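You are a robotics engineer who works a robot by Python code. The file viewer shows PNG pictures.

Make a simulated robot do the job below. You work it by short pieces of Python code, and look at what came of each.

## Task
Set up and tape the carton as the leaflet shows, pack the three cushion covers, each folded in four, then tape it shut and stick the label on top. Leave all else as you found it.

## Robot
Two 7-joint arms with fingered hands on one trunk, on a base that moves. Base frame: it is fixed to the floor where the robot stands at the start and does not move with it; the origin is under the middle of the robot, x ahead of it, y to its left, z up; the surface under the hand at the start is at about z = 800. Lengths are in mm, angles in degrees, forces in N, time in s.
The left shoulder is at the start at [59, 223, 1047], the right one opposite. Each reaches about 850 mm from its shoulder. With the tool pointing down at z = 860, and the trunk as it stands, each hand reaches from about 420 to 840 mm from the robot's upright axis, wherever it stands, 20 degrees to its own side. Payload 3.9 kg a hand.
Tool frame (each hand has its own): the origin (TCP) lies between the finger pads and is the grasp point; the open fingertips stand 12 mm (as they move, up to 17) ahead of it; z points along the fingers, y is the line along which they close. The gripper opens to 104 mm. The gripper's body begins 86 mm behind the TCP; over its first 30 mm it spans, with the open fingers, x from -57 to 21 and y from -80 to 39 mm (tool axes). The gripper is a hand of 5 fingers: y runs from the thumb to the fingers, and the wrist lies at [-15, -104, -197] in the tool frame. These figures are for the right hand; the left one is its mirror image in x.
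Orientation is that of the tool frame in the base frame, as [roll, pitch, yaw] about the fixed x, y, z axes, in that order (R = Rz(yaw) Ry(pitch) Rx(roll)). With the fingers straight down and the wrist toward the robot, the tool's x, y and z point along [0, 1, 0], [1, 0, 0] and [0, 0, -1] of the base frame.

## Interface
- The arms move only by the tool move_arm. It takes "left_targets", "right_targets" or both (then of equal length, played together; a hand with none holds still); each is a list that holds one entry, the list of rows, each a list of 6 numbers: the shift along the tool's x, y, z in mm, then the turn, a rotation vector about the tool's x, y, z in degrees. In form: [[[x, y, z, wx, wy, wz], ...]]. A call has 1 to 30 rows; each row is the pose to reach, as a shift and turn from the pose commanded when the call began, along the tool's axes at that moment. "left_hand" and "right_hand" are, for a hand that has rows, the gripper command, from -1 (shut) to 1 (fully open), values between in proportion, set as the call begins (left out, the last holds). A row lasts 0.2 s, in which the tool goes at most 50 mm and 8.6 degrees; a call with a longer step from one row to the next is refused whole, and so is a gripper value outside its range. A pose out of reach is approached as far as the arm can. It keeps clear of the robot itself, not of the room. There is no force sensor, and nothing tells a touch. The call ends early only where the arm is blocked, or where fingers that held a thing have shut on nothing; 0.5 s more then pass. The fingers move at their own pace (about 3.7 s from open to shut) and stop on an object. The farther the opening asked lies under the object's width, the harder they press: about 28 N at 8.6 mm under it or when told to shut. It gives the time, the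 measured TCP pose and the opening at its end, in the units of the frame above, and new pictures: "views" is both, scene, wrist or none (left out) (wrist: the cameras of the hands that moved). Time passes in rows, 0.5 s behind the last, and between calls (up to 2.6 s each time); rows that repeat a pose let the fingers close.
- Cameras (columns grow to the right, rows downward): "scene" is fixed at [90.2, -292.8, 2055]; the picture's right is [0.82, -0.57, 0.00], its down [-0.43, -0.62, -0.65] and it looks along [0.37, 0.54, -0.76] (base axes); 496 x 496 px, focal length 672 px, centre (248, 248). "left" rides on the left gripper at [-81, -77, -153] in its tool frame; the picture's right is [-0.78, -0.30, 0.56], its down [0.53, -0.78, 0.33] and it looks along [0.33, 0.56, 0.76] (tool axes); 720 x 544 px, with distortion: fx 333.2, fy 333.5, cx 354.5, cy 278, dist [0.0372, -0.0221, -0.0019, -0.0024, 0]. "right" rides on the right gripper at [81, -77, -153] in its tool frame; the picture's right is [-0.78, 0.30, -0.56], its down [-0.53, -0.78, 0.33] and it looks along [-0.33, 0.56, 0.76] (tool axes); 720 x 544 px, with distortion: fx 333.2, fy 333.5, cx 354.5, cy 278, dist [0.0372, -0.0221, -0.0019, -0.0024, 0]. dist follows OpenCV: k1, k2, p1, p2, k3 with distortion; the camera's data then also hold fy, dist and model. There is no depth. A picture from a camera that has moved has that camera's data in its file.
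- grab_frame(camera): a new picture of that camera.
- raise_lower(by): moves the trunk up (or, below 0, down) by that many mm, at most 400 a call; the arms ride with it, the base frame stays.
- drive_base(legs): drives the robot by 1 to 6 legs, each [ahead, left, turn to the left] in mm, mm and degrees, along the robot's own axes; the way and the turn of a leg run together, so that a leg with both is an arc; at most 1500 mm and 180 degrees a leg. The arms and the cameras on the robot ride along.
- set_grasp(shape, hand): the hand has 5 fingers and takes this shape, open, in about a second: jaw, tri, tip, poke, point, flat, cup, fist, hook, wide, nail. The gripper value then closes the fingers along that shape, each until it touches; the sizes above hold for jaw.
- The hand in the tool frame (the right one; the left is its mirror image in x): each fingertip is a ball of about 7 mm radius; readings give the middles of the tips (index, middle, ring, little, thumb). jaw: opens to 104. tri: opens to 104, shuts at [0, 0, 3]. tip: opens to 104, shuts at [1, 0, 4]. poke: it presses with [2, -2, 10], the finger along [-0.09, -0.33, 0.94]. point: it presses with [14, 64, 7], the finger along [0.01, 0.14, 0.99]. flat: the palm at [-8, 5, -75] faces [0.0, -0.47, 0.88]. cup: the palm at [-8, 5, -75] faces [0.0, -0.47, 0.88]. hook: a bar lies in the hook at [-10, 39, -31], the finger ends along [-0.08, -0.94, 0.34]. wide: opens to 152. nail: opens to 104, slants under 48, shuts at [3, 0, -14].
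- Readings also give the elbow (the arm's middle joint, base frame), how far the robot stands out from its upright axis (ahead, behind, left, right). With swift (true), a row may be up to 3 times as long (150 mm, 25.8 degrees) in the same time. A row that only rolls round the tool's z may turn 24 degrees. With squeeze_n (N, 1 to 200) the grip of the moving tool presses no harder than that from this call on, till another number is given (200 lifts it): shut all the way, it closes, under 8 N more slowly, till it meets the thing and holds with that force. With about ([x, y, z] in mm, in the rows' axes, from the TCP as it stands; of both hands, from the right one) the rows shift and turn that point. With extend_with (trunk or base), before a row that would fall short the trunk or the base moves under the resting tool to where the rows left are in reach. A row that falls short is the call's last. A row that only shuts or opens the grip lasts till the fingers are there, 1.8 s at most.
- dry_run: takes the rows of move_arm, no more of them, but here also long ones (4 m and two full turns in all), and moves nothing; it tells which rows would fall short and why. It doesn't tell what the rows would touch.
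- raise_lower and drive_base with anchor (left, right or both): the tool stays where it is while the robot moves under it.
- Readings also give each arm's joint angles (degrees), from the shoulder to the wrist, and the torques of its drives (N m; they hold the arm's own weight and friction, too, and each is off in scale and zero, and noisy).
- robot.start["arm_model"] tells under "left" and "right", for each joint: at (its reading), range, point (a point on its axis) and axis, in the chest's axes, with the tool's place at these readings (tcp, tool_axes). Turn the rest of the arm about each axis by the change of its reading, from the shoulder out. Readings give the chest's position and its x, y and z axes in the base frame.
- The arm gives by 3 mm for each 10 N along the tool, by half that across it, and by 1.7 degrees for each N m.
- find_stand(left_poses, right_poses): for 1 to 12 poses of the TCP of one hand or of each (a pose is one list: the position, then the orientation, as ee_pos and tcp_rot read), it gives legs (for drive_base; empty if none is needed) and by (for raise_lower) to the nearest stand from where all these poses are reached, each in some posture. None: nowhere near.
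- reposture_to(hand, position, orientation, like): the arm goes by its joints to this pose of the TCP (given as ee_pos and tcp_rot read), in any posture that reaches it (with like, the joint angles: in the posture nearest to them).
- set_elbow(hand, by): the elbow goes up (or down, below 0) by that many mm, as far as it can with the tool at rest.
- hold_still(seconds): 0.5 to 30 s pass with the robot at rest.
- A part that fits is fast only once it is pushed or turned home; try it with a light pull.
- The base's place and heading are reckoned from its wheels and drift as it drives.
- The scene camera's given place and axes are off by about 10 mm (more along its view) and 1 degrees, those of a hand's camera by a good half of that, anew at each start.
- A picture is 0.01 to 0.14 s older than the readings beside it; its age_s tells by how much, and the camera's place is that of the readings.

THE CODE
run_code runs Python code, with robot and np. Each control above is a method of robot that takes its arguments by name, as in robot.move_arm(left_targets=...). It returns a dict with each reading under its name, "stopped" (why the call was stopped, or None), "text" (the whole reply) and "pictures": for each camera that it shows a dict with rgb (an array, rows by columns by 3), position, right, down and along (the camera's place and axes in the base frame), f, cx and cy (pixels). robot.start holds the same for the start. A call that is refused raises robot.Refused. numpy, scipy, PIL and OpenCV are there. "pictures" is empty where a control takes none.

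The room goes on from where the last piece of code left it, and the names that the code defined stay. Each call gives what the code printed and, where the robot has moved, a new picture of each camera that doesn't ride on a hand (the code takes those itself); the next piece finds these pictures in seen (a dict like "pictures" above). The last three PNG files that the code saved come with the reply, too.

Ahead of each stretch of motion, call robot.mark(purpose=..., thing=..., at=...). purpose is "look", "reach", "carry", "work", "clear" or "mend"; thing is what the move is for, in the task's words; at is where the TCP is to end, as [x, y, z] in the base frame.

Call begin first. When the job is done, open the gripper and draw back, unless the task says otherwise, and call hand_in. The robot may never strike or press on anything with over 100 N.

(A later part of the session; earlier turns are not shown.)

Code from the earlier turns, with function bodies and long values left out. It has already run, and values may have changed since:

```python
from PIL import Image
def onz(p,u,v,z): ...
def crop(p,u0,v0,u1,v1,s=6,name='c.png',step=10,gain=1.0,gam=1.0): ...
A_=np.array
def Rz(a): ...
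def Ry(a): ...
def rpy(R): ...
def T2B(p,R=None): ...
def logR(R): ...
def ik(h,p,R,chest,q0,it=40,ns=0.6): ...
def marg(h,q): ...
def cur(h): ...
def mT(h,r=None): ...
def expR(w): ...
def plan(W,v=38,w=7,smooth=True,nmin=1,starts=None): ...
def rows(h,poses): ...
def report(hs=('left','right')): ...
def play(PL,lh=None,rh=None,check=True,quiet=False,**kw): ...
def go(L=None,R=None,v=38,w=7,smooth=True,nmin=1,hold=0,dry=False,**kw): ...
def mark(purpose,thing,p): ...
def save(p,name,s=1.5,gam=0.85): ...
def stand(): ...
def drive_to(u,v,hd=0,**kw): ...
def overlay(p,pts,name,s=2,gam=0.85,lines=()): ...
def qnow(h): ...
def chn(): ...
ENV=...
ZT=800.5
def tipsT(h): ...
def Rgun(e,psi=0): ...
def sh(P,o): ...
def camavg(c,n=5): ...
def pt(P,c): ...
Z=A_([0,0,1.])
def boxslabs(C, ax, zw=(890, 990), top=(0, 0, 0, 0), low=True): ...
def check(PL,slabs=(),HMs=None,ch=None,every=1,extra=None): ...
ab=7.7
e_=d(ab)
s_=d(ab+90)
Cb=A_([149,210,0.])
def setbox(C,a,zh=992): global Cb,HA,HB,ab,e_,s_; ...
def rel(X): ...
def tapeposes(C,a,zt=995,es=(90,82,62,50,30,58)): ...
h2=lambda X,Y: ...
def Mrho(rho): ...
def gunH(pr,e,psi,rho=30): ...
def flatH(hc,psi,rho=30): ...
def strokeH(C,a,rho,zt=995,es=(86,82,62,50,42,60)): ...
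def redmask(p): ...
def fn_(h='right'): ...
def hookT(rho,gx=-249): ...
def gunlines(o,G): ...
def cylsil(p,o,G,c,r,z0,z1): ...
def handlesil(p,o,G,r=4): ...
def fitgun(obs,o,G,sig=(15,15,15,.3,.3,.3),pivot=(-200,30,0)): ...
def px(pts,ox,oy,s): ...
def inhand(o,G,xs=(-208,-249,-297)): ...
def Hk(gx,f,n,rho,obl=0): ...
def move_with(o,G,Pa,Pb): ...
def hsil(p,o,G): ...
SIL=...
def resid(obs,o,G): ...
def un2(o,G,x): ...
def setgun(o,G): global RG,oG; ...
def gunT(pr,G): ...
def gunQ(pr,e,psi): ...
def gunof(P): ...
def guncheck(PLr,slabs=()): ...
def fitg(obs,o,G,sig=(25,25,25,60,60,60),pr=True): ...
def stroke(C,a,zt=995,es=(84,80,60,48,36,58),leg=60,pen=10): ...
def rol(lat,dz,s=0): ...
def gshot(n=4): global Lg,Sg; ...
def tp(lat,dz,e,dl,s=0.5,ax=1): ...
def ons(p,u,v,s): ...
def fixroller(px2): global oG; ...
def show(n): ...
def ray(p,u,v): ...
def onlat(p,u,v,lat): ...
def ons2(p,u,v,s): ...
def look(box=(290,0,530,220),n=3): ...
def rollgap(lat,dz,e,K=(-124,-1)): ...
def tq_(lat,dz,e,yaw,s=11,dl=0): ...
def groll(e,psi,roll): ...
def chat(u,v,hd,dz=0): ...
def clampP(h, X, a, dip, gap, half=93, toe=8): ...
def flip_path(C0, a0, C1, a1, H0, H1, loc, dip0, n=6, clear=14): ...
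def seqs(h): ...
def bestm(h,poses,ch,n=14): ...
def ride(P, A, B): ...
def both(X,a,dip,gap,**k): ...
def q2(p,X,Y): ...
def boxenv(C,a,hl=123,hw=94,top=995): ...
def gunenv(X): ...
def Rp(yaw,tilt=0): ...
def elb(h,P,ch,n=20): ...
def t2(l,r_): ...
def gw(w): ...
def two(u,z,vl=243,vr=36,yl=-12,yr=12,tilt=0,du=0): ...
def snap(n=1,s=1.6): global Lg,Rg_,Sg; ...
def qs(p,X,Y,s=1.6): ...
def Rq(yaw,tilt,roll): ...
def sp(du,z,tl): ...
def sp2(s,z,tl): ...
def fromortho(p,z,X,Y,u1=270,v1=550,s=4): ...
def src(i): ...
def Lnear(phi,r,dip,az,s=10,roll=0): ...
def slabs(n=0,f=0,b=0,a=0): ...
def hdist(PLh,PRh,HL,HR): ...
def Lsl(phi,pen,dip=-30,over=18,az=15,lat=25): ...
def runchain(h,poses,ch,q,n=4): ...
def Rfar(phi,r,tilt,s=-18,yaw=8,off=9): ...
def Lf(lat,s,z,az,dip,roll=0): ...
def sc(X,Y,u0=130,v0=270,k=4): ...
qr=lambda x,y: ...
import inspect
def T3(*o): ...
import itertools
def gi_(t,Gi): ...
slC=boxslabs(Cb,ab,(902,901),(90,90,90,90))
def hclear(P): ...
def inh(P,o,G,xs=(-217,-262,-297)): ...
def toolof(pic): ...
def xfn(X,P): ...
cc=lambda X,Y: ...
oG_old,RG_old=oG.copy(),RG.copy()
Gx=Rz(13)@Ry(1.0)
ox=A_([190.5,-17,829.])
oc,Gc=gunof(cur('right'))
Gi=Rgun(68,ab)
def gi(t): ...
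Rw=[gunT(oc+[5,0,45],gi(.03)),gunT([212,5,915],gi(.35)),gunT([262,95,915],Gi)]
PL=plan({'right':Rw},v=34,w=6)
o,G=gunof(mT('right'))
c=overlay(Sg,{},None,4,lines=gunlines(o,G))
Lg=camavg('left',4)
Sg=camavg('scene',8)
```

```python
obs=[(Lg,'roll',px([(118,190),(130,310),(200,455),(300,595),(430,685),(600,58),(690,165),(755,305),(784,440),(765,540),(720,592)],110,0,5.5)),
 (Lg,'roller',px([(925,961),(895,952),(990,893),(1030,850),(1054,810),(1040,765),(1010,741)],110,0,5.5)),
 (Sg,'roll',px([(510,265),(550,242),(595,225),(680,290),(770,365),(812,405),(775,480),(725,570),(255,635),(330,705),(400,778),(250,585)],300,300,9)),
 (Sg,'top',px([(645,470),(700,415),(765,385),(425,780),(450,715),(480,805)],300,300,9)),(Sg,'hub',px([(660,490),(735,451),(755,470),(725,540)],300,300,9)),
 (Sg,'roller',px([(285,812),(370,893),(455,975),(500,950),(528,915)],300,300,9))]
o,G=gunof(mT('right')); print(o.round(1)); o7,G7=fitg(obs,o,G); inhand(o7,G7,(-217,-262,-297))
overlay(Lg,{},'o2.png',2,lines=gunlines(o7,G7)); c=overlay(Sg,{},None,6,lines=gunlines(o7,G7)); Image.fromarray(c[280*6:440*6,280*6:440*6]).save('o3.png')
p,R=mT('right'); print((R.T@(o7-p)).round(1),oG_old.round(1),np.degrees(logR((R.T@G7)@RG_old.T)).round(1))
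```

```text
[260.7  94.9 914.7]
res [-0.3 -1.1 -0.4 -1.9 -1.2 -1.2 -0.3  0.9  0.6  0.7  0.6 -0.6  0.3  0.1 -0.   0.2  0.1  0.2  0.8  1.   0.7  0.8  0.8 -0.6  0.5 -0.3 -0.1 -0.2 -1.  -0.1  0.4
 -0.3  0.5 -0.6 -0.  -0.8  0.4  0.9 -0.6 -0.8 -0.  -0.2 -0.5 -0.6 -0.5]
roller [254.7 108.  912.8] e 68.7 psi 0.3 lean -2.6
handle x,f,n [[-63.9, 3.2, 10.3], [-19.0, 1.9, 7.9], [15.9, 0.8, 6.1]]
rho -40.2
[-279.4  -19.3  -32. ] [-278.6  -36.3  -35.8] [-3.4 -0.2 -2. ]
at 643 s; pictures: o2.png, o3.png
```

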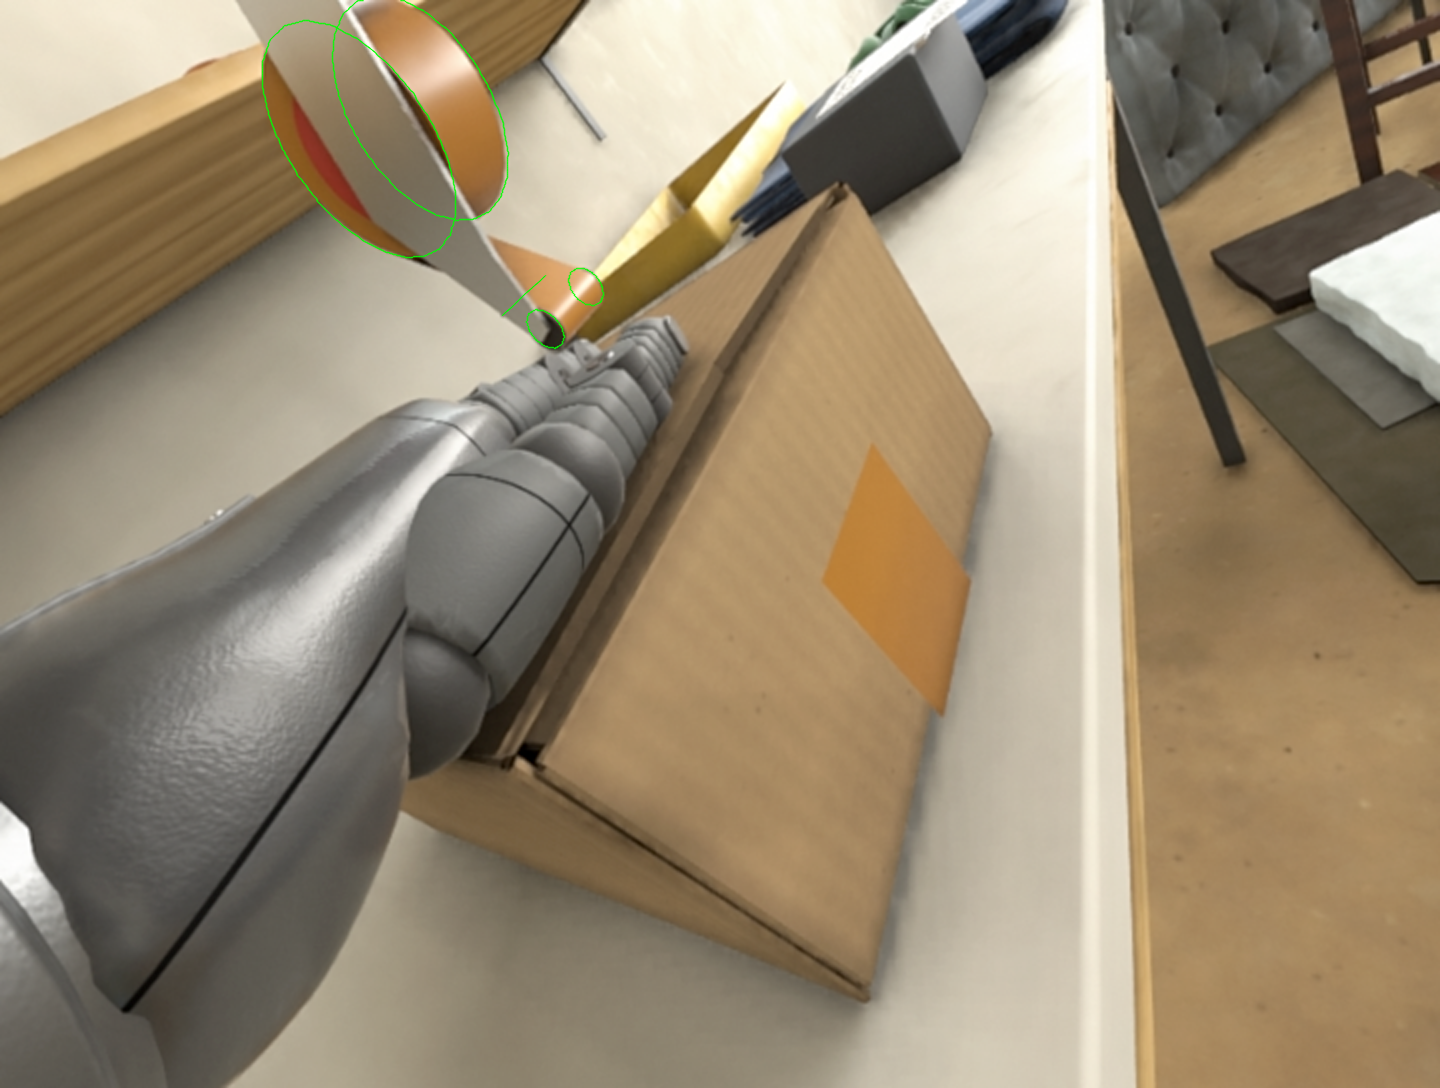

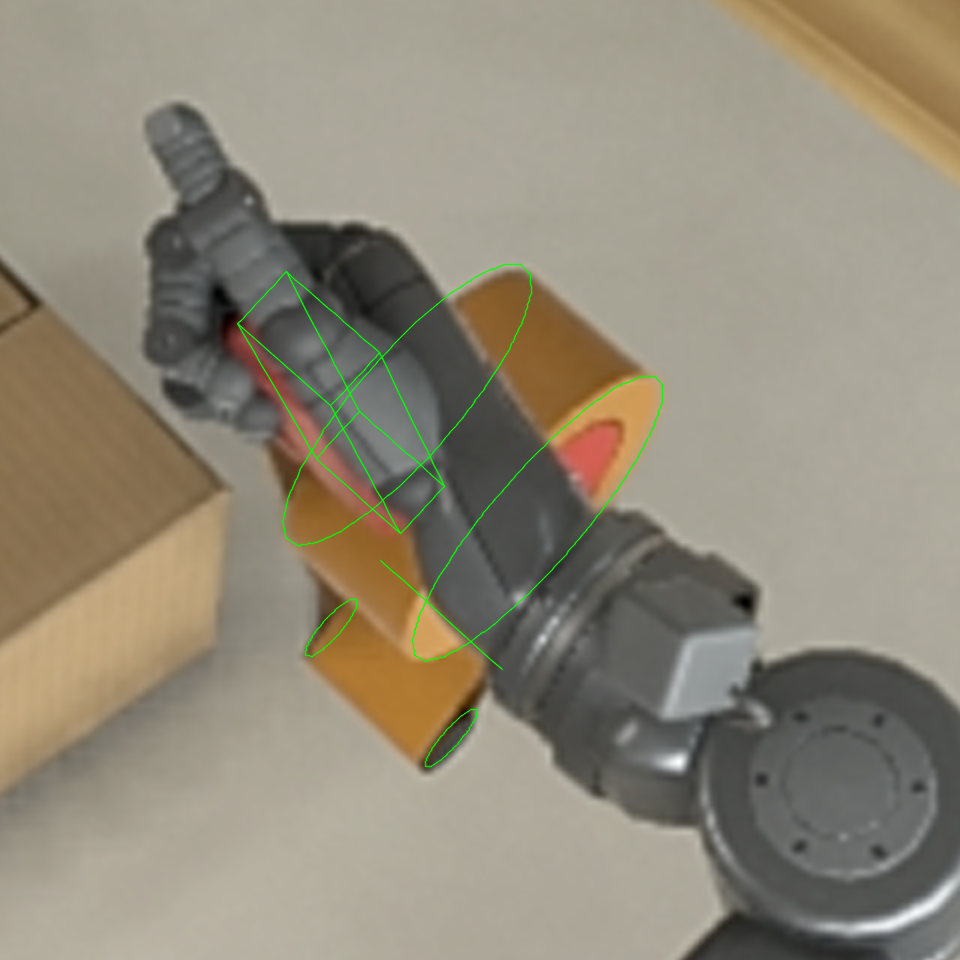

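```python
setgun(o7,G7); ENV.pop('gun',None)
def pl(P): p,R=T2B(*P); return [float(x) for x in p]+[float(x) for x in rpy(R)]
seq=[gunQ([305,170,890],76,ab),gunQ(rol(150,-58),84,ab),gunQ(rol(112,-58),88,ab),gunQ(rol(112,5),82,ab),gunQ(rol(28,3),57,ab),tp(-123,12,45,13),tp(-136,0,20,0),tp(-134,-4,2,0),tp(-130,-40,2,0),tq_(-134,-60,68,0,5)]
for P in seq: print(P[0].round(),pt(P,[-15,-104,-197]).round())
r=robot.find_stand(right_poses=[pl(P) for P in seq],left_poses=[pl(cur('left'))]); print(r['text'][:400])
r=robot.find_stand(right_poses=[pl(P) for P in seq[5:]],left_poses=[pl(cur('left'))]); print(r['text'][:400])
r=robot.find_stand(right_poses=[pl(P) for P in seq[:6]],left_poses=[pl(cur('left'))]); print(r['text'][:400])
ch0=chn(); (su,sv),hd0=stand()
for u,v,hd in itertools.product((-420,-390,-360,-330),(-10,40,90),(20,28,36)):
    ch=chat(u,v,hd,0)
    ql,el=ik('left',*T2B(*cur('left')),ch,qnow('left'),80)
    q,e=ik('right',*T2B(*cur('right')),ch,qnow('right'),100)
    o=[]; qq=q; S_=[cur('right')]+seq
    for a,b in zip(S_[:-1],S_[1:]):
        out,mm,we=runchain('right',[a,b],ch,qq,n=4); qq=out[-1]; o.append(mm if we<2 else -we)
    if min(o)>0: print(u,v,hd,'L',round(el),round(marg('left',ql)),o,'wrist-axis',np.hypot(*(pt(seq[7],[-15,-104,-197])[:2]-[u,v])).round())
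```

```text
[ 227.  228. 1155.] [ 254.    6. 1164.]
[ 269.  339. 1124.] [ 297.  118. 1126.]
[ 250.  341. 1126.] [ 278.  120. 1125.]
[ 221.  344. 1185.] [ 249.  122. 1189.]
[  28.  361. 1134.] [  50.  140. 1158.]
[-173.  380. 1094.] [-157.  160. 1126.]
[-235.  386.  987.] [-236.  167. 1031.]
[-244.  387.  897.] [-260.  169.  945.]
[-240.  386.  861.] [-256.  169.  909.]
[ -87.  377. 1099.] [ -61.  155. 1114.]
legs: [[75.0, -225.0, 0.0], [0.0, 0.0, 30.0]]
by: -100.0
legs: []
by: 0.0
legs: [[150.0, -75.0, 0.0]]
by: -300.0
-420 40 36 L 22 0 [28, 23, 27, 42, 40, 17, 17, 23, 33, 25] wrist-axis 206.0
-420 90 36 L 0 5 [22, 38, 41, 51, 33, 8, 8, 14, 25, 16] wrist-axis 179.0
-390 -10 36 L 20 0 [33, 28, 31, 42, 44, 25, 25, 28, 28, 31] wrist-axis 221.0
-390 40 28 L 0 42 [32, 19, 24, 36, 42, 20, 20, 27, 31, 28] wrist-axis 183.0
-390 40 36 L 0 19 [28, 42, 46, 50, 35, 15, 15, 23, 33, 22] wrist-axis 183.0
-390 90 28 L 0 43 [28, 37, 40, 44, 35, 11, 11, 18, 28, 19] wrist-axis 152.0
-390 90 36 L 0 29 [20, 40, 46, 51, 28, 5, 6, 14, 25, 13] wrist-axis 152.0
-360 -10 28 L 0 40 [37, 23, 27, 32, 39, 23, 20, 21, 21, 26] wrist-axis 205.0
-360 -10 36 L 0 19 [35, 44, 45, 47, 39, 24, 24, 25, 26, 29] wrist-axis 205.0
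-360 40 20 L 0 40 [35, 9, 18, 27, 34, 23, 23, 23, 25, 28] wrist-axis 163.0
-360 40 28 L 0 42 [33, 39, 39, 41, 37, 18, 19, 27, 29, 25] wrist-axis 163.0
-360 40 36 L 0 35 [28, 43, 47, 52, 30, 13, 14, 23, 32, 20] wrist-axis 163.0
-360 90 20 L 0 44 [32, 33, 33, 35, 37, 13, 13, 20, 30, 21] wrist-axis 128.0
-360 90 28 L 0 45 [28, 42, 46, 48, 29, 9, 9, 17, 28, 16] wrist-axis 128.0
-360 90 36 L 0 36 [17, 39, 46, 51, 23, 4, 5, 14, 25, 11] wrist-axis 128.0
-330 -10 20 L 0 37 [40, 15, 18, 22, 30, 15, 13, 14, 14, 19] wrist-axis 192.0
-330 -10 28 L 0 40 [40, 35, 35, 37, 42, 21, 18, 17, 18, 23] wrist-axis 192.0
-330 -10 36 L 0 39 [37, 46, 48, 51, 34, 23, 22, 22, 22, 27] wrist-axis 192.0
-330 40 20 L 0 40 [37, 29, 30, 32, 38, 21, 20, 21, 22, 26] wrist-axis 147.0
-330 40 28 L 0 42 [34, 44, 43, 45, 32, 17, 18, 24, 25, 23] wrist-axis 147.0
-330 40 36 L 0 42 [28, 44, 48, 54, 25, 12, 14, 24, 29, 17] wrist-axis 147.0
-330 90 20 L 0 44 [32, 38, 38, 39, 31, 11, 12, 20, 30, 18] wrist-axis 106.0
-330 90 28 L 0 45 [28, 42, 47, 52, 24, 7, 8, 18, 28, 14] wrist-axis 106.0
-330 90 36 L 0 43 [13, 40, 47, 52, 18, 3, 4, 15, 27, 8] wrist-axis 106.0
at 643 s; pictures: scene
```

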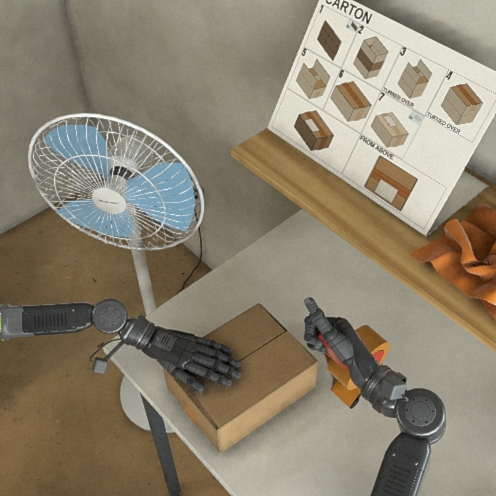

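```python
keepL=cur('left'); mL=mT('left'); mR=mT('right'); keepR=cur('right')
S_before=camavg('scene',5); L_before=camavg('left',3)
mark('carry','tape gun',keepR[0])
r=drive_to(-382,32,28,anchor='both')
report(); fn_()
print('left moved',(mT('left')[0]-mL[0]).round(1),'right moved',(mT('right')[0]-mR[0]).round(1)); print(rel(tipsT('left')))
Lg=camavg('left',3); Sg=camavg('scene',6)
o,G=gunof(mT('right'))
overlay(Lg,{},'o2.png',1.6,lines=gunlines(o,G)); c=overlay(Sg,{},None,4,lines=gunlines(o,G)); Image.fromarray(c[260*4:,140*4:440*4]).save('o3.png')
print(robot.dry_run(right_targets=rows('right',seq))['text'][:700])
```

```text
stand (array([-380.6,   41. ]), np.float64(28.2)) None
L p [ 81.5 353.7 849. ] dp [0. 0. 0.] dr [0. 0. 0.] w 0.0 q [ 60.  22. -61.  48. 122. -68. -88.] tq [14.3  3.1  3.4  1.8 -0.4  0.2  0. ]
R p [ 136.7  155.3 1166.8] dp [0. 0. 0.] dr [0. 0. 0.] w 9.1 q [ 56.  56. -43.  96. 137. -39.   6.] tq [13.4  3.6 10.2  2.4  0.6  1.1 -0.4]
x,f,n [[8.0, 6.0, 27.0], [-11.0, 3.0, 27.0], [-26.0, 6.0, 28.0], [-45.0, 17.0, 32.0], [50.0, 53.0, 10.0]] w 9.1
left moved [-3.5  7.9  0.2] right moved [-2.1  9.2 -0.1]
[[ -52.  -24.  915.]
 [ -25.  -19.  913.]
 [ -13.   -0.  914.]
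 [  -9.   33.  914.]
 [-101.   -0.  915.]]
every row is in reach
right fingertips at the last pose, as now bent (base frame): [[218.0, 327.0, 1118.0], [225.0, 323.0, 1103.0], [232.0, 326.0, 1087.0], [239.0, 338.0, 1070.0], [230.0, 367.0, 1170.0]]
at 648 s; pictures: scene, o2.png, o3.png
```

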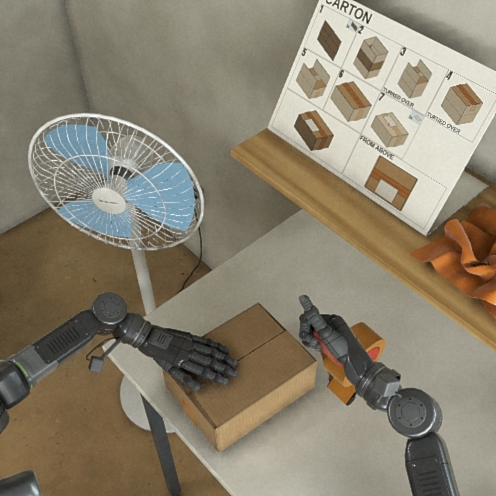

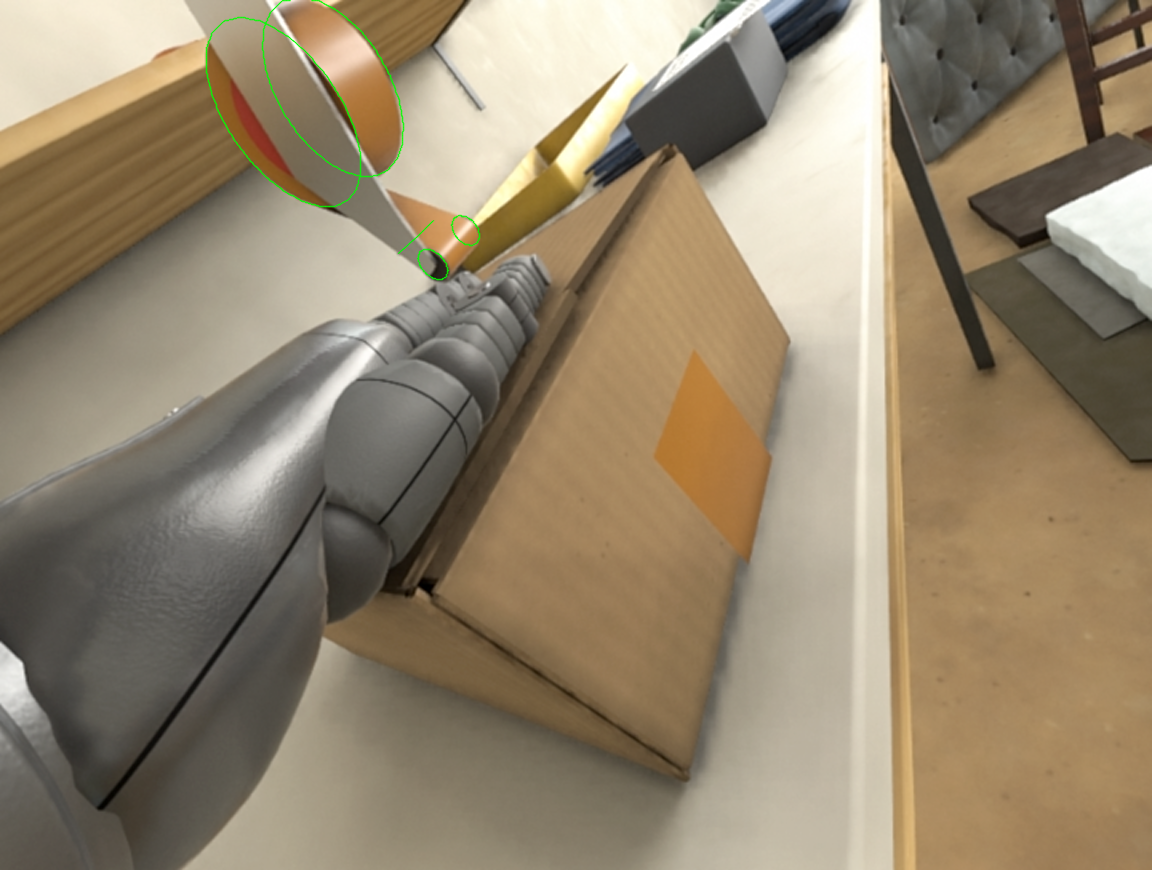

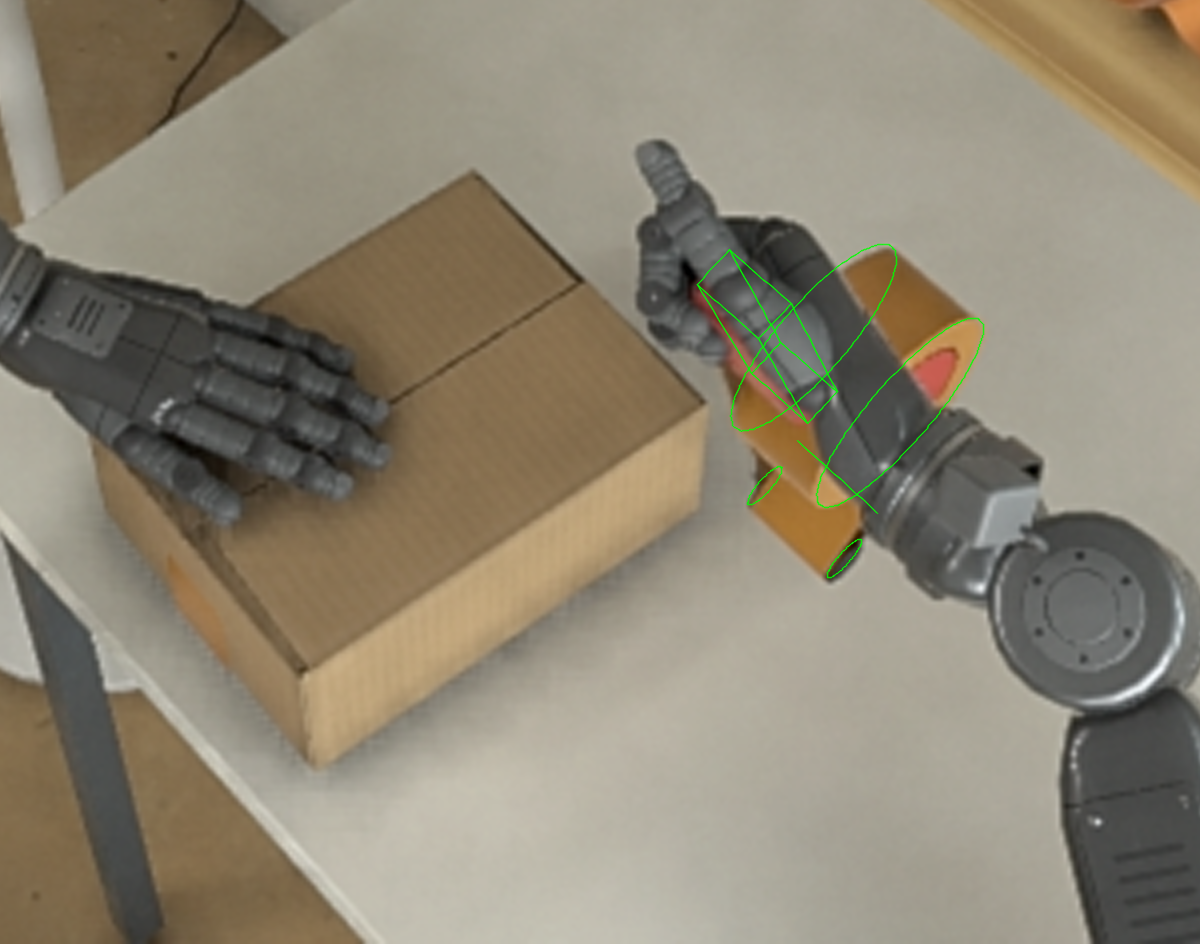

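```python
s4=lambda X,Y:(Sg,(X+.5)/4-.5+140,(Y+.5)/4-.5+260)
P={'fl':onz(*s4(476,171),905),'fr':onz(*s4(708,404),904),'nr':onz(*s4(305,674),904),'nrb':onz(*s4(319,768),ZT),'seam':onz(*s4(581,282),907),'seam2':onz(*s4(392,402),907),
'Lnl':onz(*qs(Lg,434,594),903),'Lnr':onz(*qs(Lg,675,146),903),'Lnlb':onz(*qs(Lg,688,779),ZT),'Lnrb':onz(*qs(Lg,790,342),ZT)}
for k,v in P.items(): X=v-Cb; print(k,round(X@e_,1),round(X@s_,1))
print(T3(s4(305,674),qs(Lg,675,146)),T3(s4(319,768),qs(Lg,790,342)))
print('tape leg',[rel(onlat(Lg,*qs(Lg,X,Y)[1:],-123)) for X,Y in ((695,350),(654,457),(749,562),(772,459))])
```

```text
fl 115.4 90.8
fr 120.2 -91.9
nr -119.8 -89.3
nrb -118.3 -88.4
seam 114.5 1.0
seam2 -3.8 2.2
Lnl -129.7 93.9
Lnr -120.6 -86.7
Lnlb -122.2 95.4
Lnrb -117.8 -90.3
(array([-120.,  -89.,  903.]), [0.1, 0.1]) (array([-118.,  -89.,  802.]), [0.0, 0.0])
tape leg [array([-123.,  -22.,  859.]), array([-123.,   25.,  858.]), array([-123.,   25.,  798.]), array([-123.,  -21.,  800.])]
at 648 s; pictures: none, as the robot has not moved
```

```python
Cn=Cb-0.5*e_+1.5*s_; setbox(Cn[:2],-5.3,905); slC=boxslabs(Cb,ab,(902,901),(90,90,90,90))
Rw=[gunQ([300,165,885],77,ab),gunQ(rol(152,-52,-40),83,ab),gunQ(rol(146,-56),85,ab)]
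PL=plan({'right':Rw},v=28,w=6); Lp=sh(cur('left'),-5*Z); PL['left']=[Lp]*len(PL['right'])
check(PL,slC); guncheck(PL['right'],slC)
```

```text
right n 10 ikerr 0 marg 27 q [ 75.  11. -39.  29. 122. -53.   3.] {'shelf': (44, 'palm', 9)}
left n 10 ikerr 0 marg 42 q [ 58.  19. -53.  46. 115. -71. -88.] {'table': (93, 'fing', 0), 'box': (-7, 'fing', 9)}
hands 219 9
gun {'table': (40, 9), 'shelf': (71, 9), 'box': (13, 9)}
at 648 s; pictures: none, as the robot has not moved
```

```python
mark('carry','tape gun, to the far end wall',Rw[-1][0])
play(PL); fn_(); print(rel(tipsT('left')))
o,G=gshot(6); Rg_=camavg('right',2)
overlay(Lg,{},'o2.png',1.6,lines=gunlines(o,G)); c=overlay(Sg,{},None,7,lines=gunlines(o,G)); Image.fromarray(c[220*7:380*7,220*7:390*7]).save('o3.png'); save(Rg_,'r.png')
```

```text
R p [ 268.9  341.6 1126.4] dp [-0.4  1.  -0.1] dr [ 0.  -0.5 -0.2] w 9.1 q [ 76.  14. -48.  31. 132. -50.   1.] tq [19.5  0.2  5.3  5.9  0.9  0.6 -0.2]
L p [ 82.1 353.2 846.6] dp [ 0.6 -0.5  2.6] dr [-0.5 -0.4 -0. ] w 0.0 q [ 60.  21. -61.  48. 122. -68. -89.] tq [14.3  2.2  3.1  1.5 -0.3 -0.1 -0.1]
x,f,n [[8.0, 6.0, 27.0], [-11.0, 3.0, 27.0], [-26.0, 6.0, 28.0], [-45.0, 17.0, 32.0], [50.0, 53.0, 10.0]] w 9.1
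[[ -51.  -26.  913.]
 [ -25.  -21.  911.]
 [ -13.   -2.  912.]
 [  -8.   31.  912.]
 [-100.   -3.  914.]]
model roller [148.   1. 852.]
at 651 s; pictures: scene, o2.png, o3.png, r.png
```

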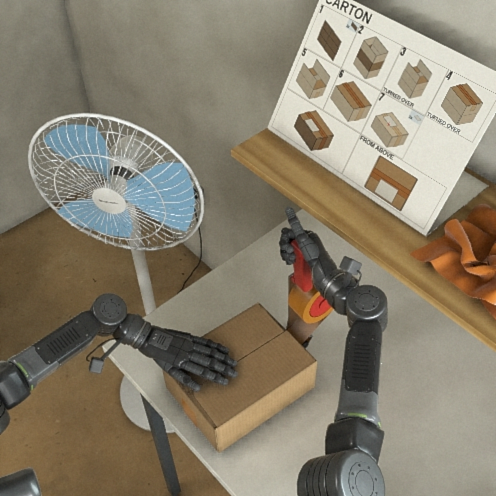

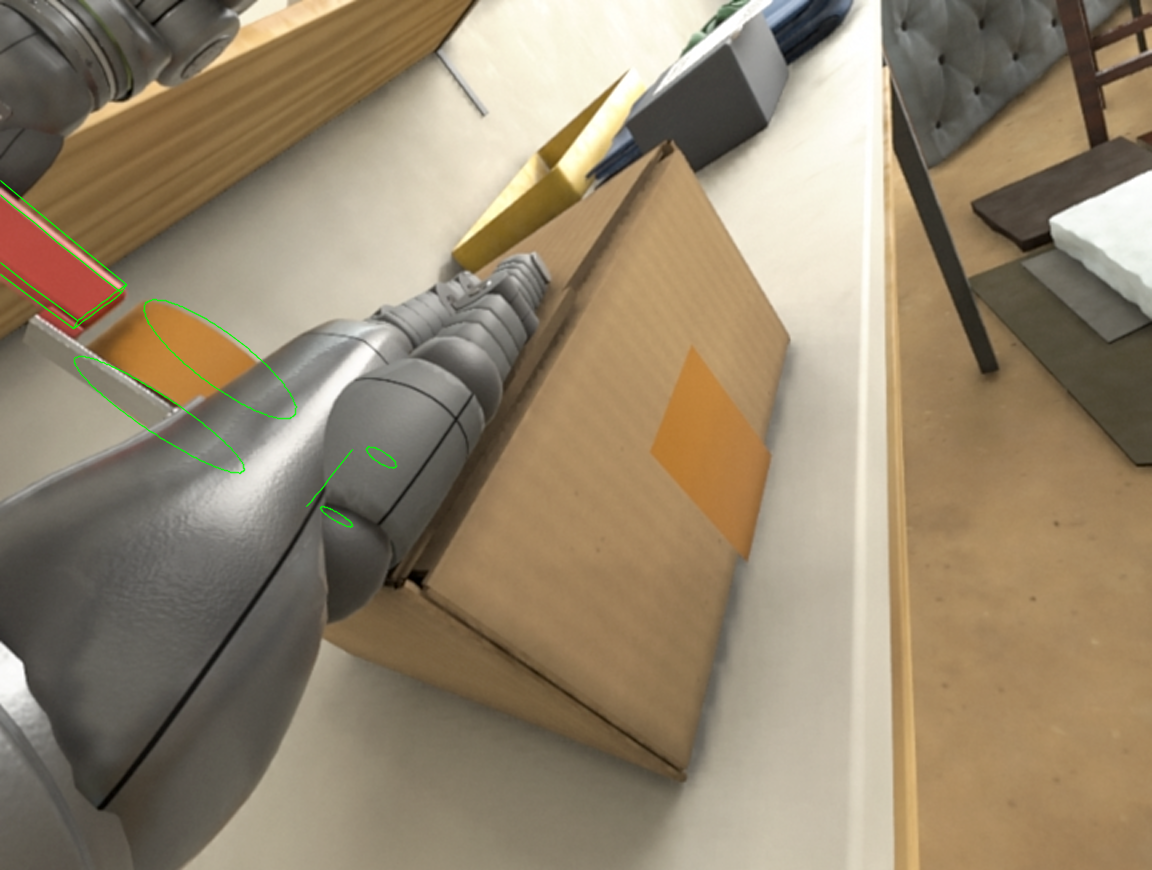

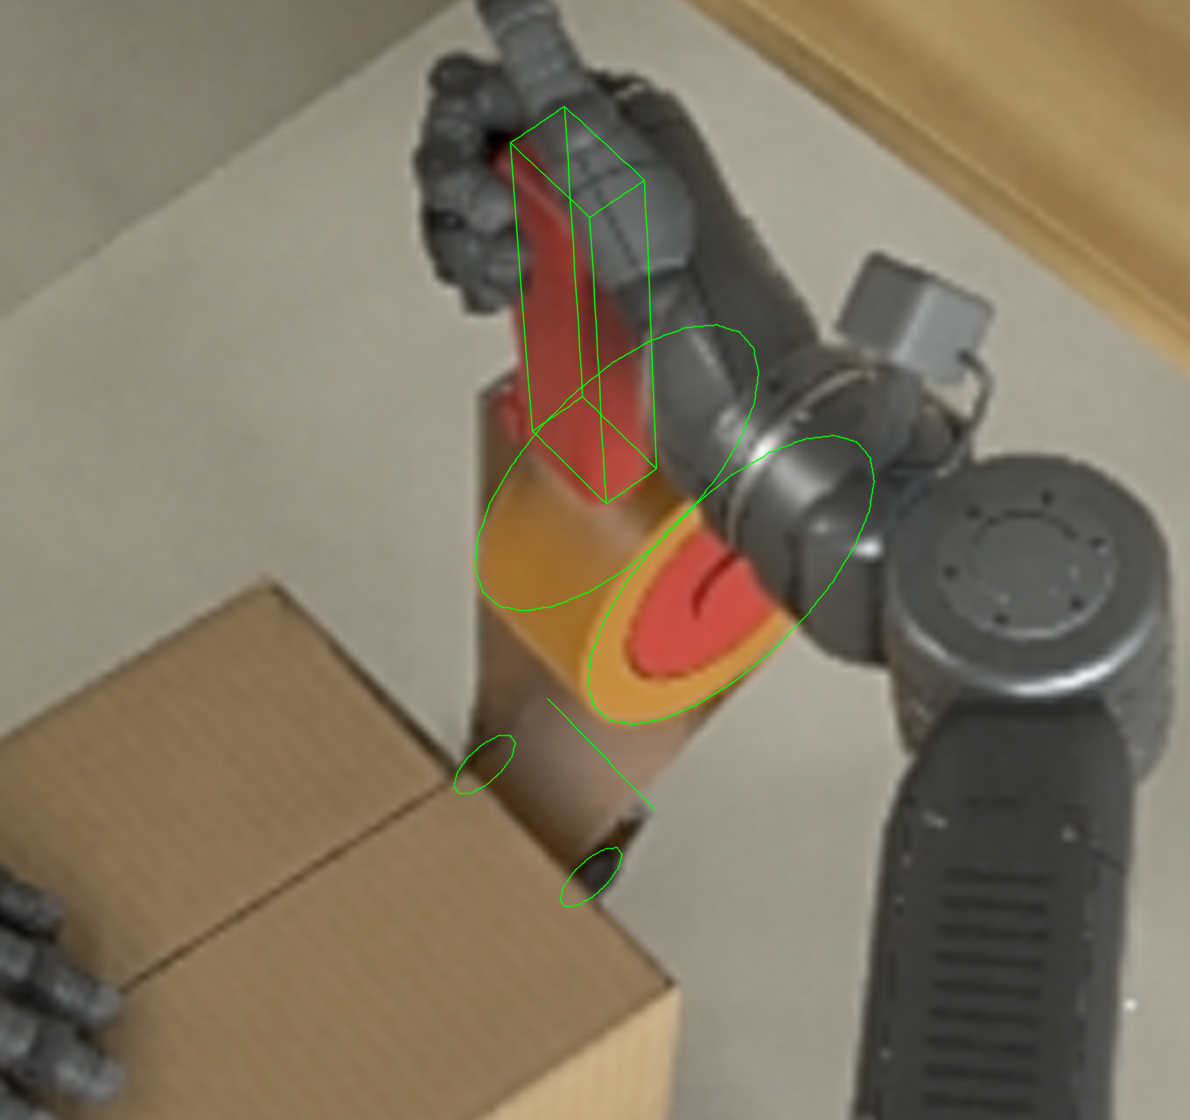

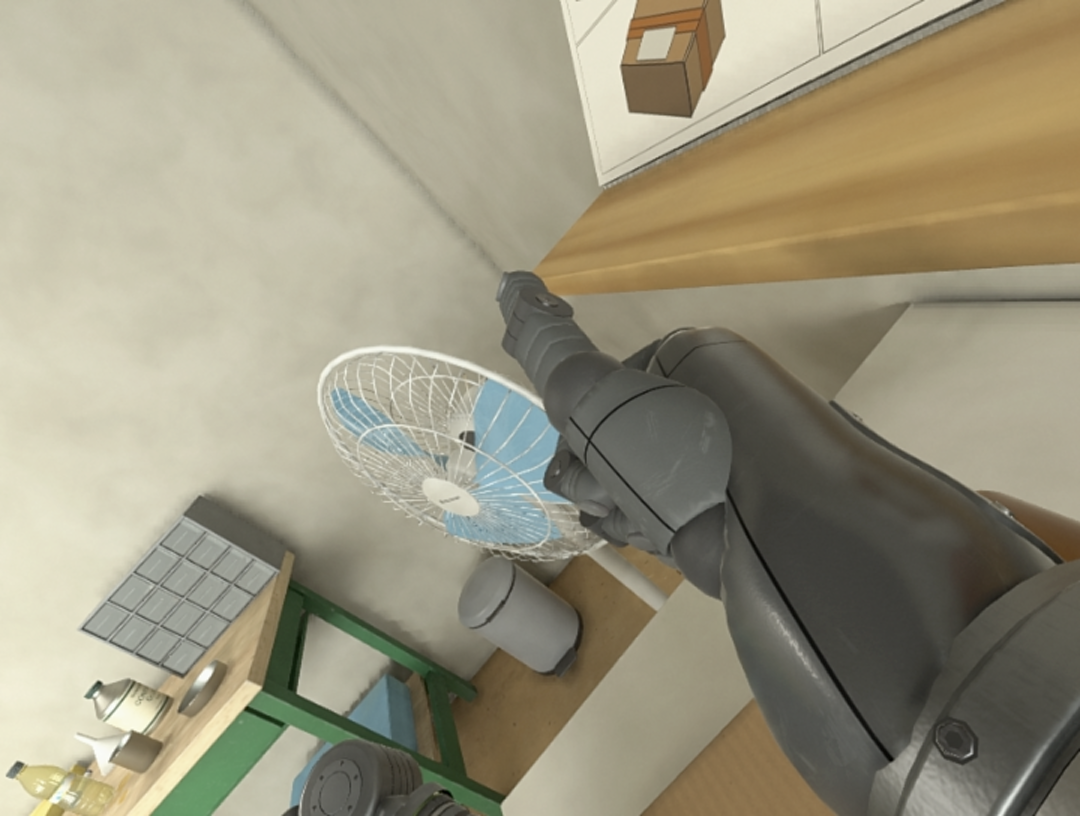

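```python
Lp=sh(cur('left'),-2*Z)
P1=gunQ(rol(115,-56),88,ab)
Rw=[gunQ(rol(114,-40),87,ab),gunQ(rol(114,-14),85,ab)]
mark('work','tape, up the far end wall',Rw[-1][0])
PL=plan({'right':[P1]},v=8); PL['right']+=[P1]+plan({'right':Rw},v=8,starts={'right':P1})['right']; PL['left']=[Lp]*len(PL['right'])
play(PL); fn_(); print(rel(tipsT('left')))
o,G=gshot(6)
overlay(Lg,{},'o2.png',1.6,lines=gunlines(o,G)); c=overlay(Sg,{},None,7,lines=gunlines(o,G)); Image.fromarray(c[220*7:380*7,220*7:390*7]).save('o3.png')
```

```text
R p [ 237.8  343.5 1167.4] dp [ 0.4 -0.1 -1.1] dr [-0.  -1.9  0.3] w 8.9 q [ 77.  21. -54.  49. 130. -42.  13.] tq [19.2 -0.9  7.1  5.5  1.5  0.4  0.4]
L p [ 81.7 353.4 845.7] dp [ 0.3 -0.2  3.7] dr [-0.8 -0.5 -0.2] w 0.0 q [ 60.  21. -61.  48. 122. -68. -89.] tq [14.2  2.2  2.5  1.8 -0.5  0.2  0. ]
x,f,n [[7.0, 4.0, 28.0], [-10.0, 2.0, 27.0], [-27.0, 5.0, 27.0], [-45.0, 16.0, 31.0], [51.0, 53.0, 9.0]] w 8.9
[[-52. -25. 913.]
 [-28. -21. 910.]
 [-14.  -1. 911.]
 [ -9.  32. 912.]
 [-96.   1. 913.]]
model roller [124.   1. 894.]
at 653 s; pictures: scene, o2.png, o3.png
```

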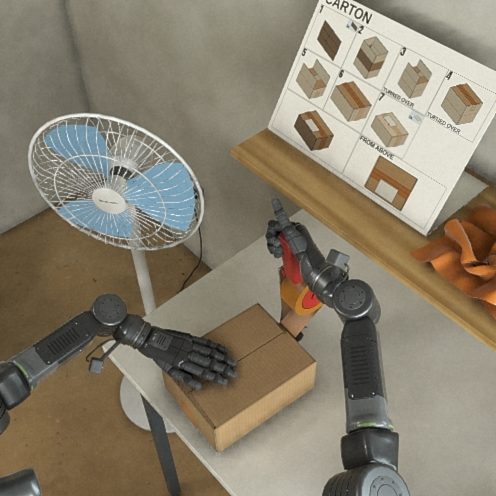

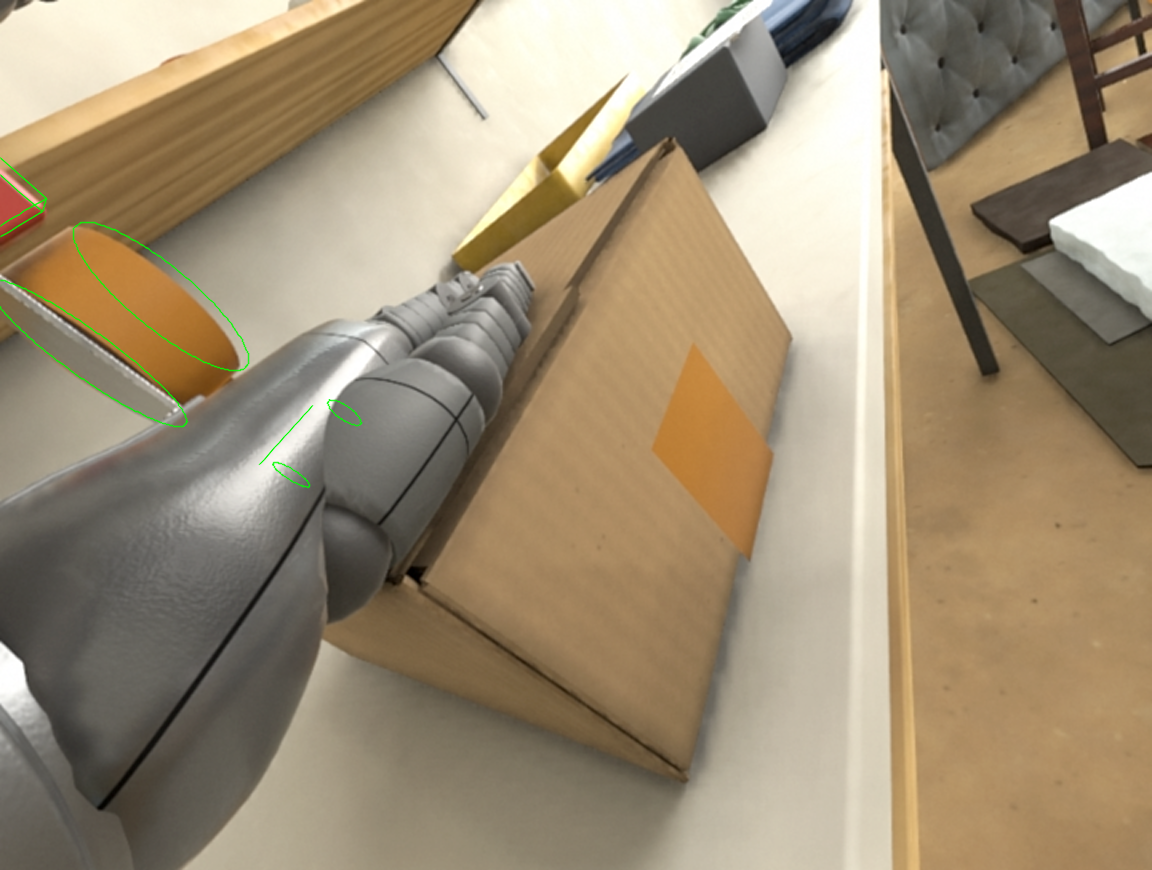

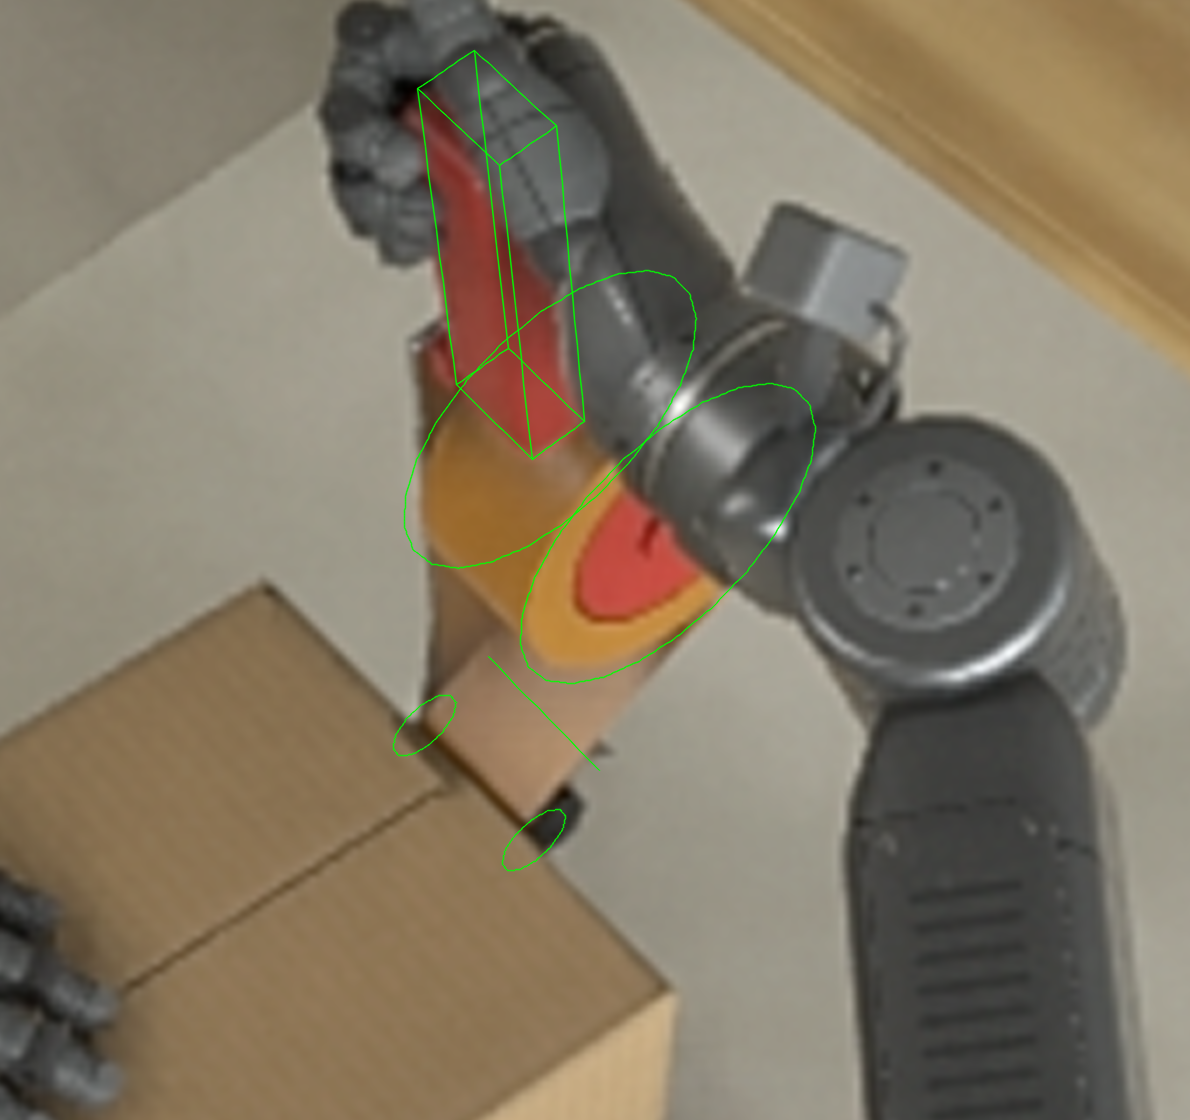

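```python
Rw=[gunQ(rol(115,-4),84,ab),gunQ(rol(113,4),82,ab),gunQ(rol(106,8.5),79,ab),gunQ(rol(93,8.5),75,ab),gunQ(rol(72,6),69,ab)]
mark('work','tape, over the edge onto the seam',Rw[-1][0])
guncheck(plan({'right':Rw},v=10)['right'])
go(R=Rw,v=10,w=2.5); fn_(); report(['left'])
o,G=gshot(6)
overlay(Lg,{},'o2.png',1.6,lines=gunlines(o,G)); c=overlay(Sg,{},None,7,lines=gunlines(o,G)); Image.fromarray(c[220*7:380*7,200*7:370*7]).save('o3.png')
```

```text
gun {'table': (91, 0), 'shelf': (63, 1), 'left': (64, 12)}
R p [ 121.1  354.9 1167.7] dp [-0.7  0.6  1. ] dr [-0.3 -0.8 -0.1] w 8.9 q [ 79.  33. -72.  85. 111. -17.  34.] tq [12.9  0.2  6.8  1.4  0.2  0.8  0.1]
x,f,n [[7.0, 5.0, 29.0], [-10.0, 2.0, 27.0], [-27.0, 5.0, 28.0], [-45.0, 16.0, 31.0], [51.0, 53.0, 9.0]] w 8.9
L p [ 81.6 353.6 845.5] dp [ 0.1 -0.1  3.5] dr [-0.6 -0.5 -0. ] w 0.0 q [ 60.  21. -61.  46. 122. -68. -90.] tq [14.1  1.9  3.   1.5 -0.4  0.2 -0.1]
model roller [ 75.  -1. 917.]
at 656 s; pictures: scene, o2.png, o3.png
```

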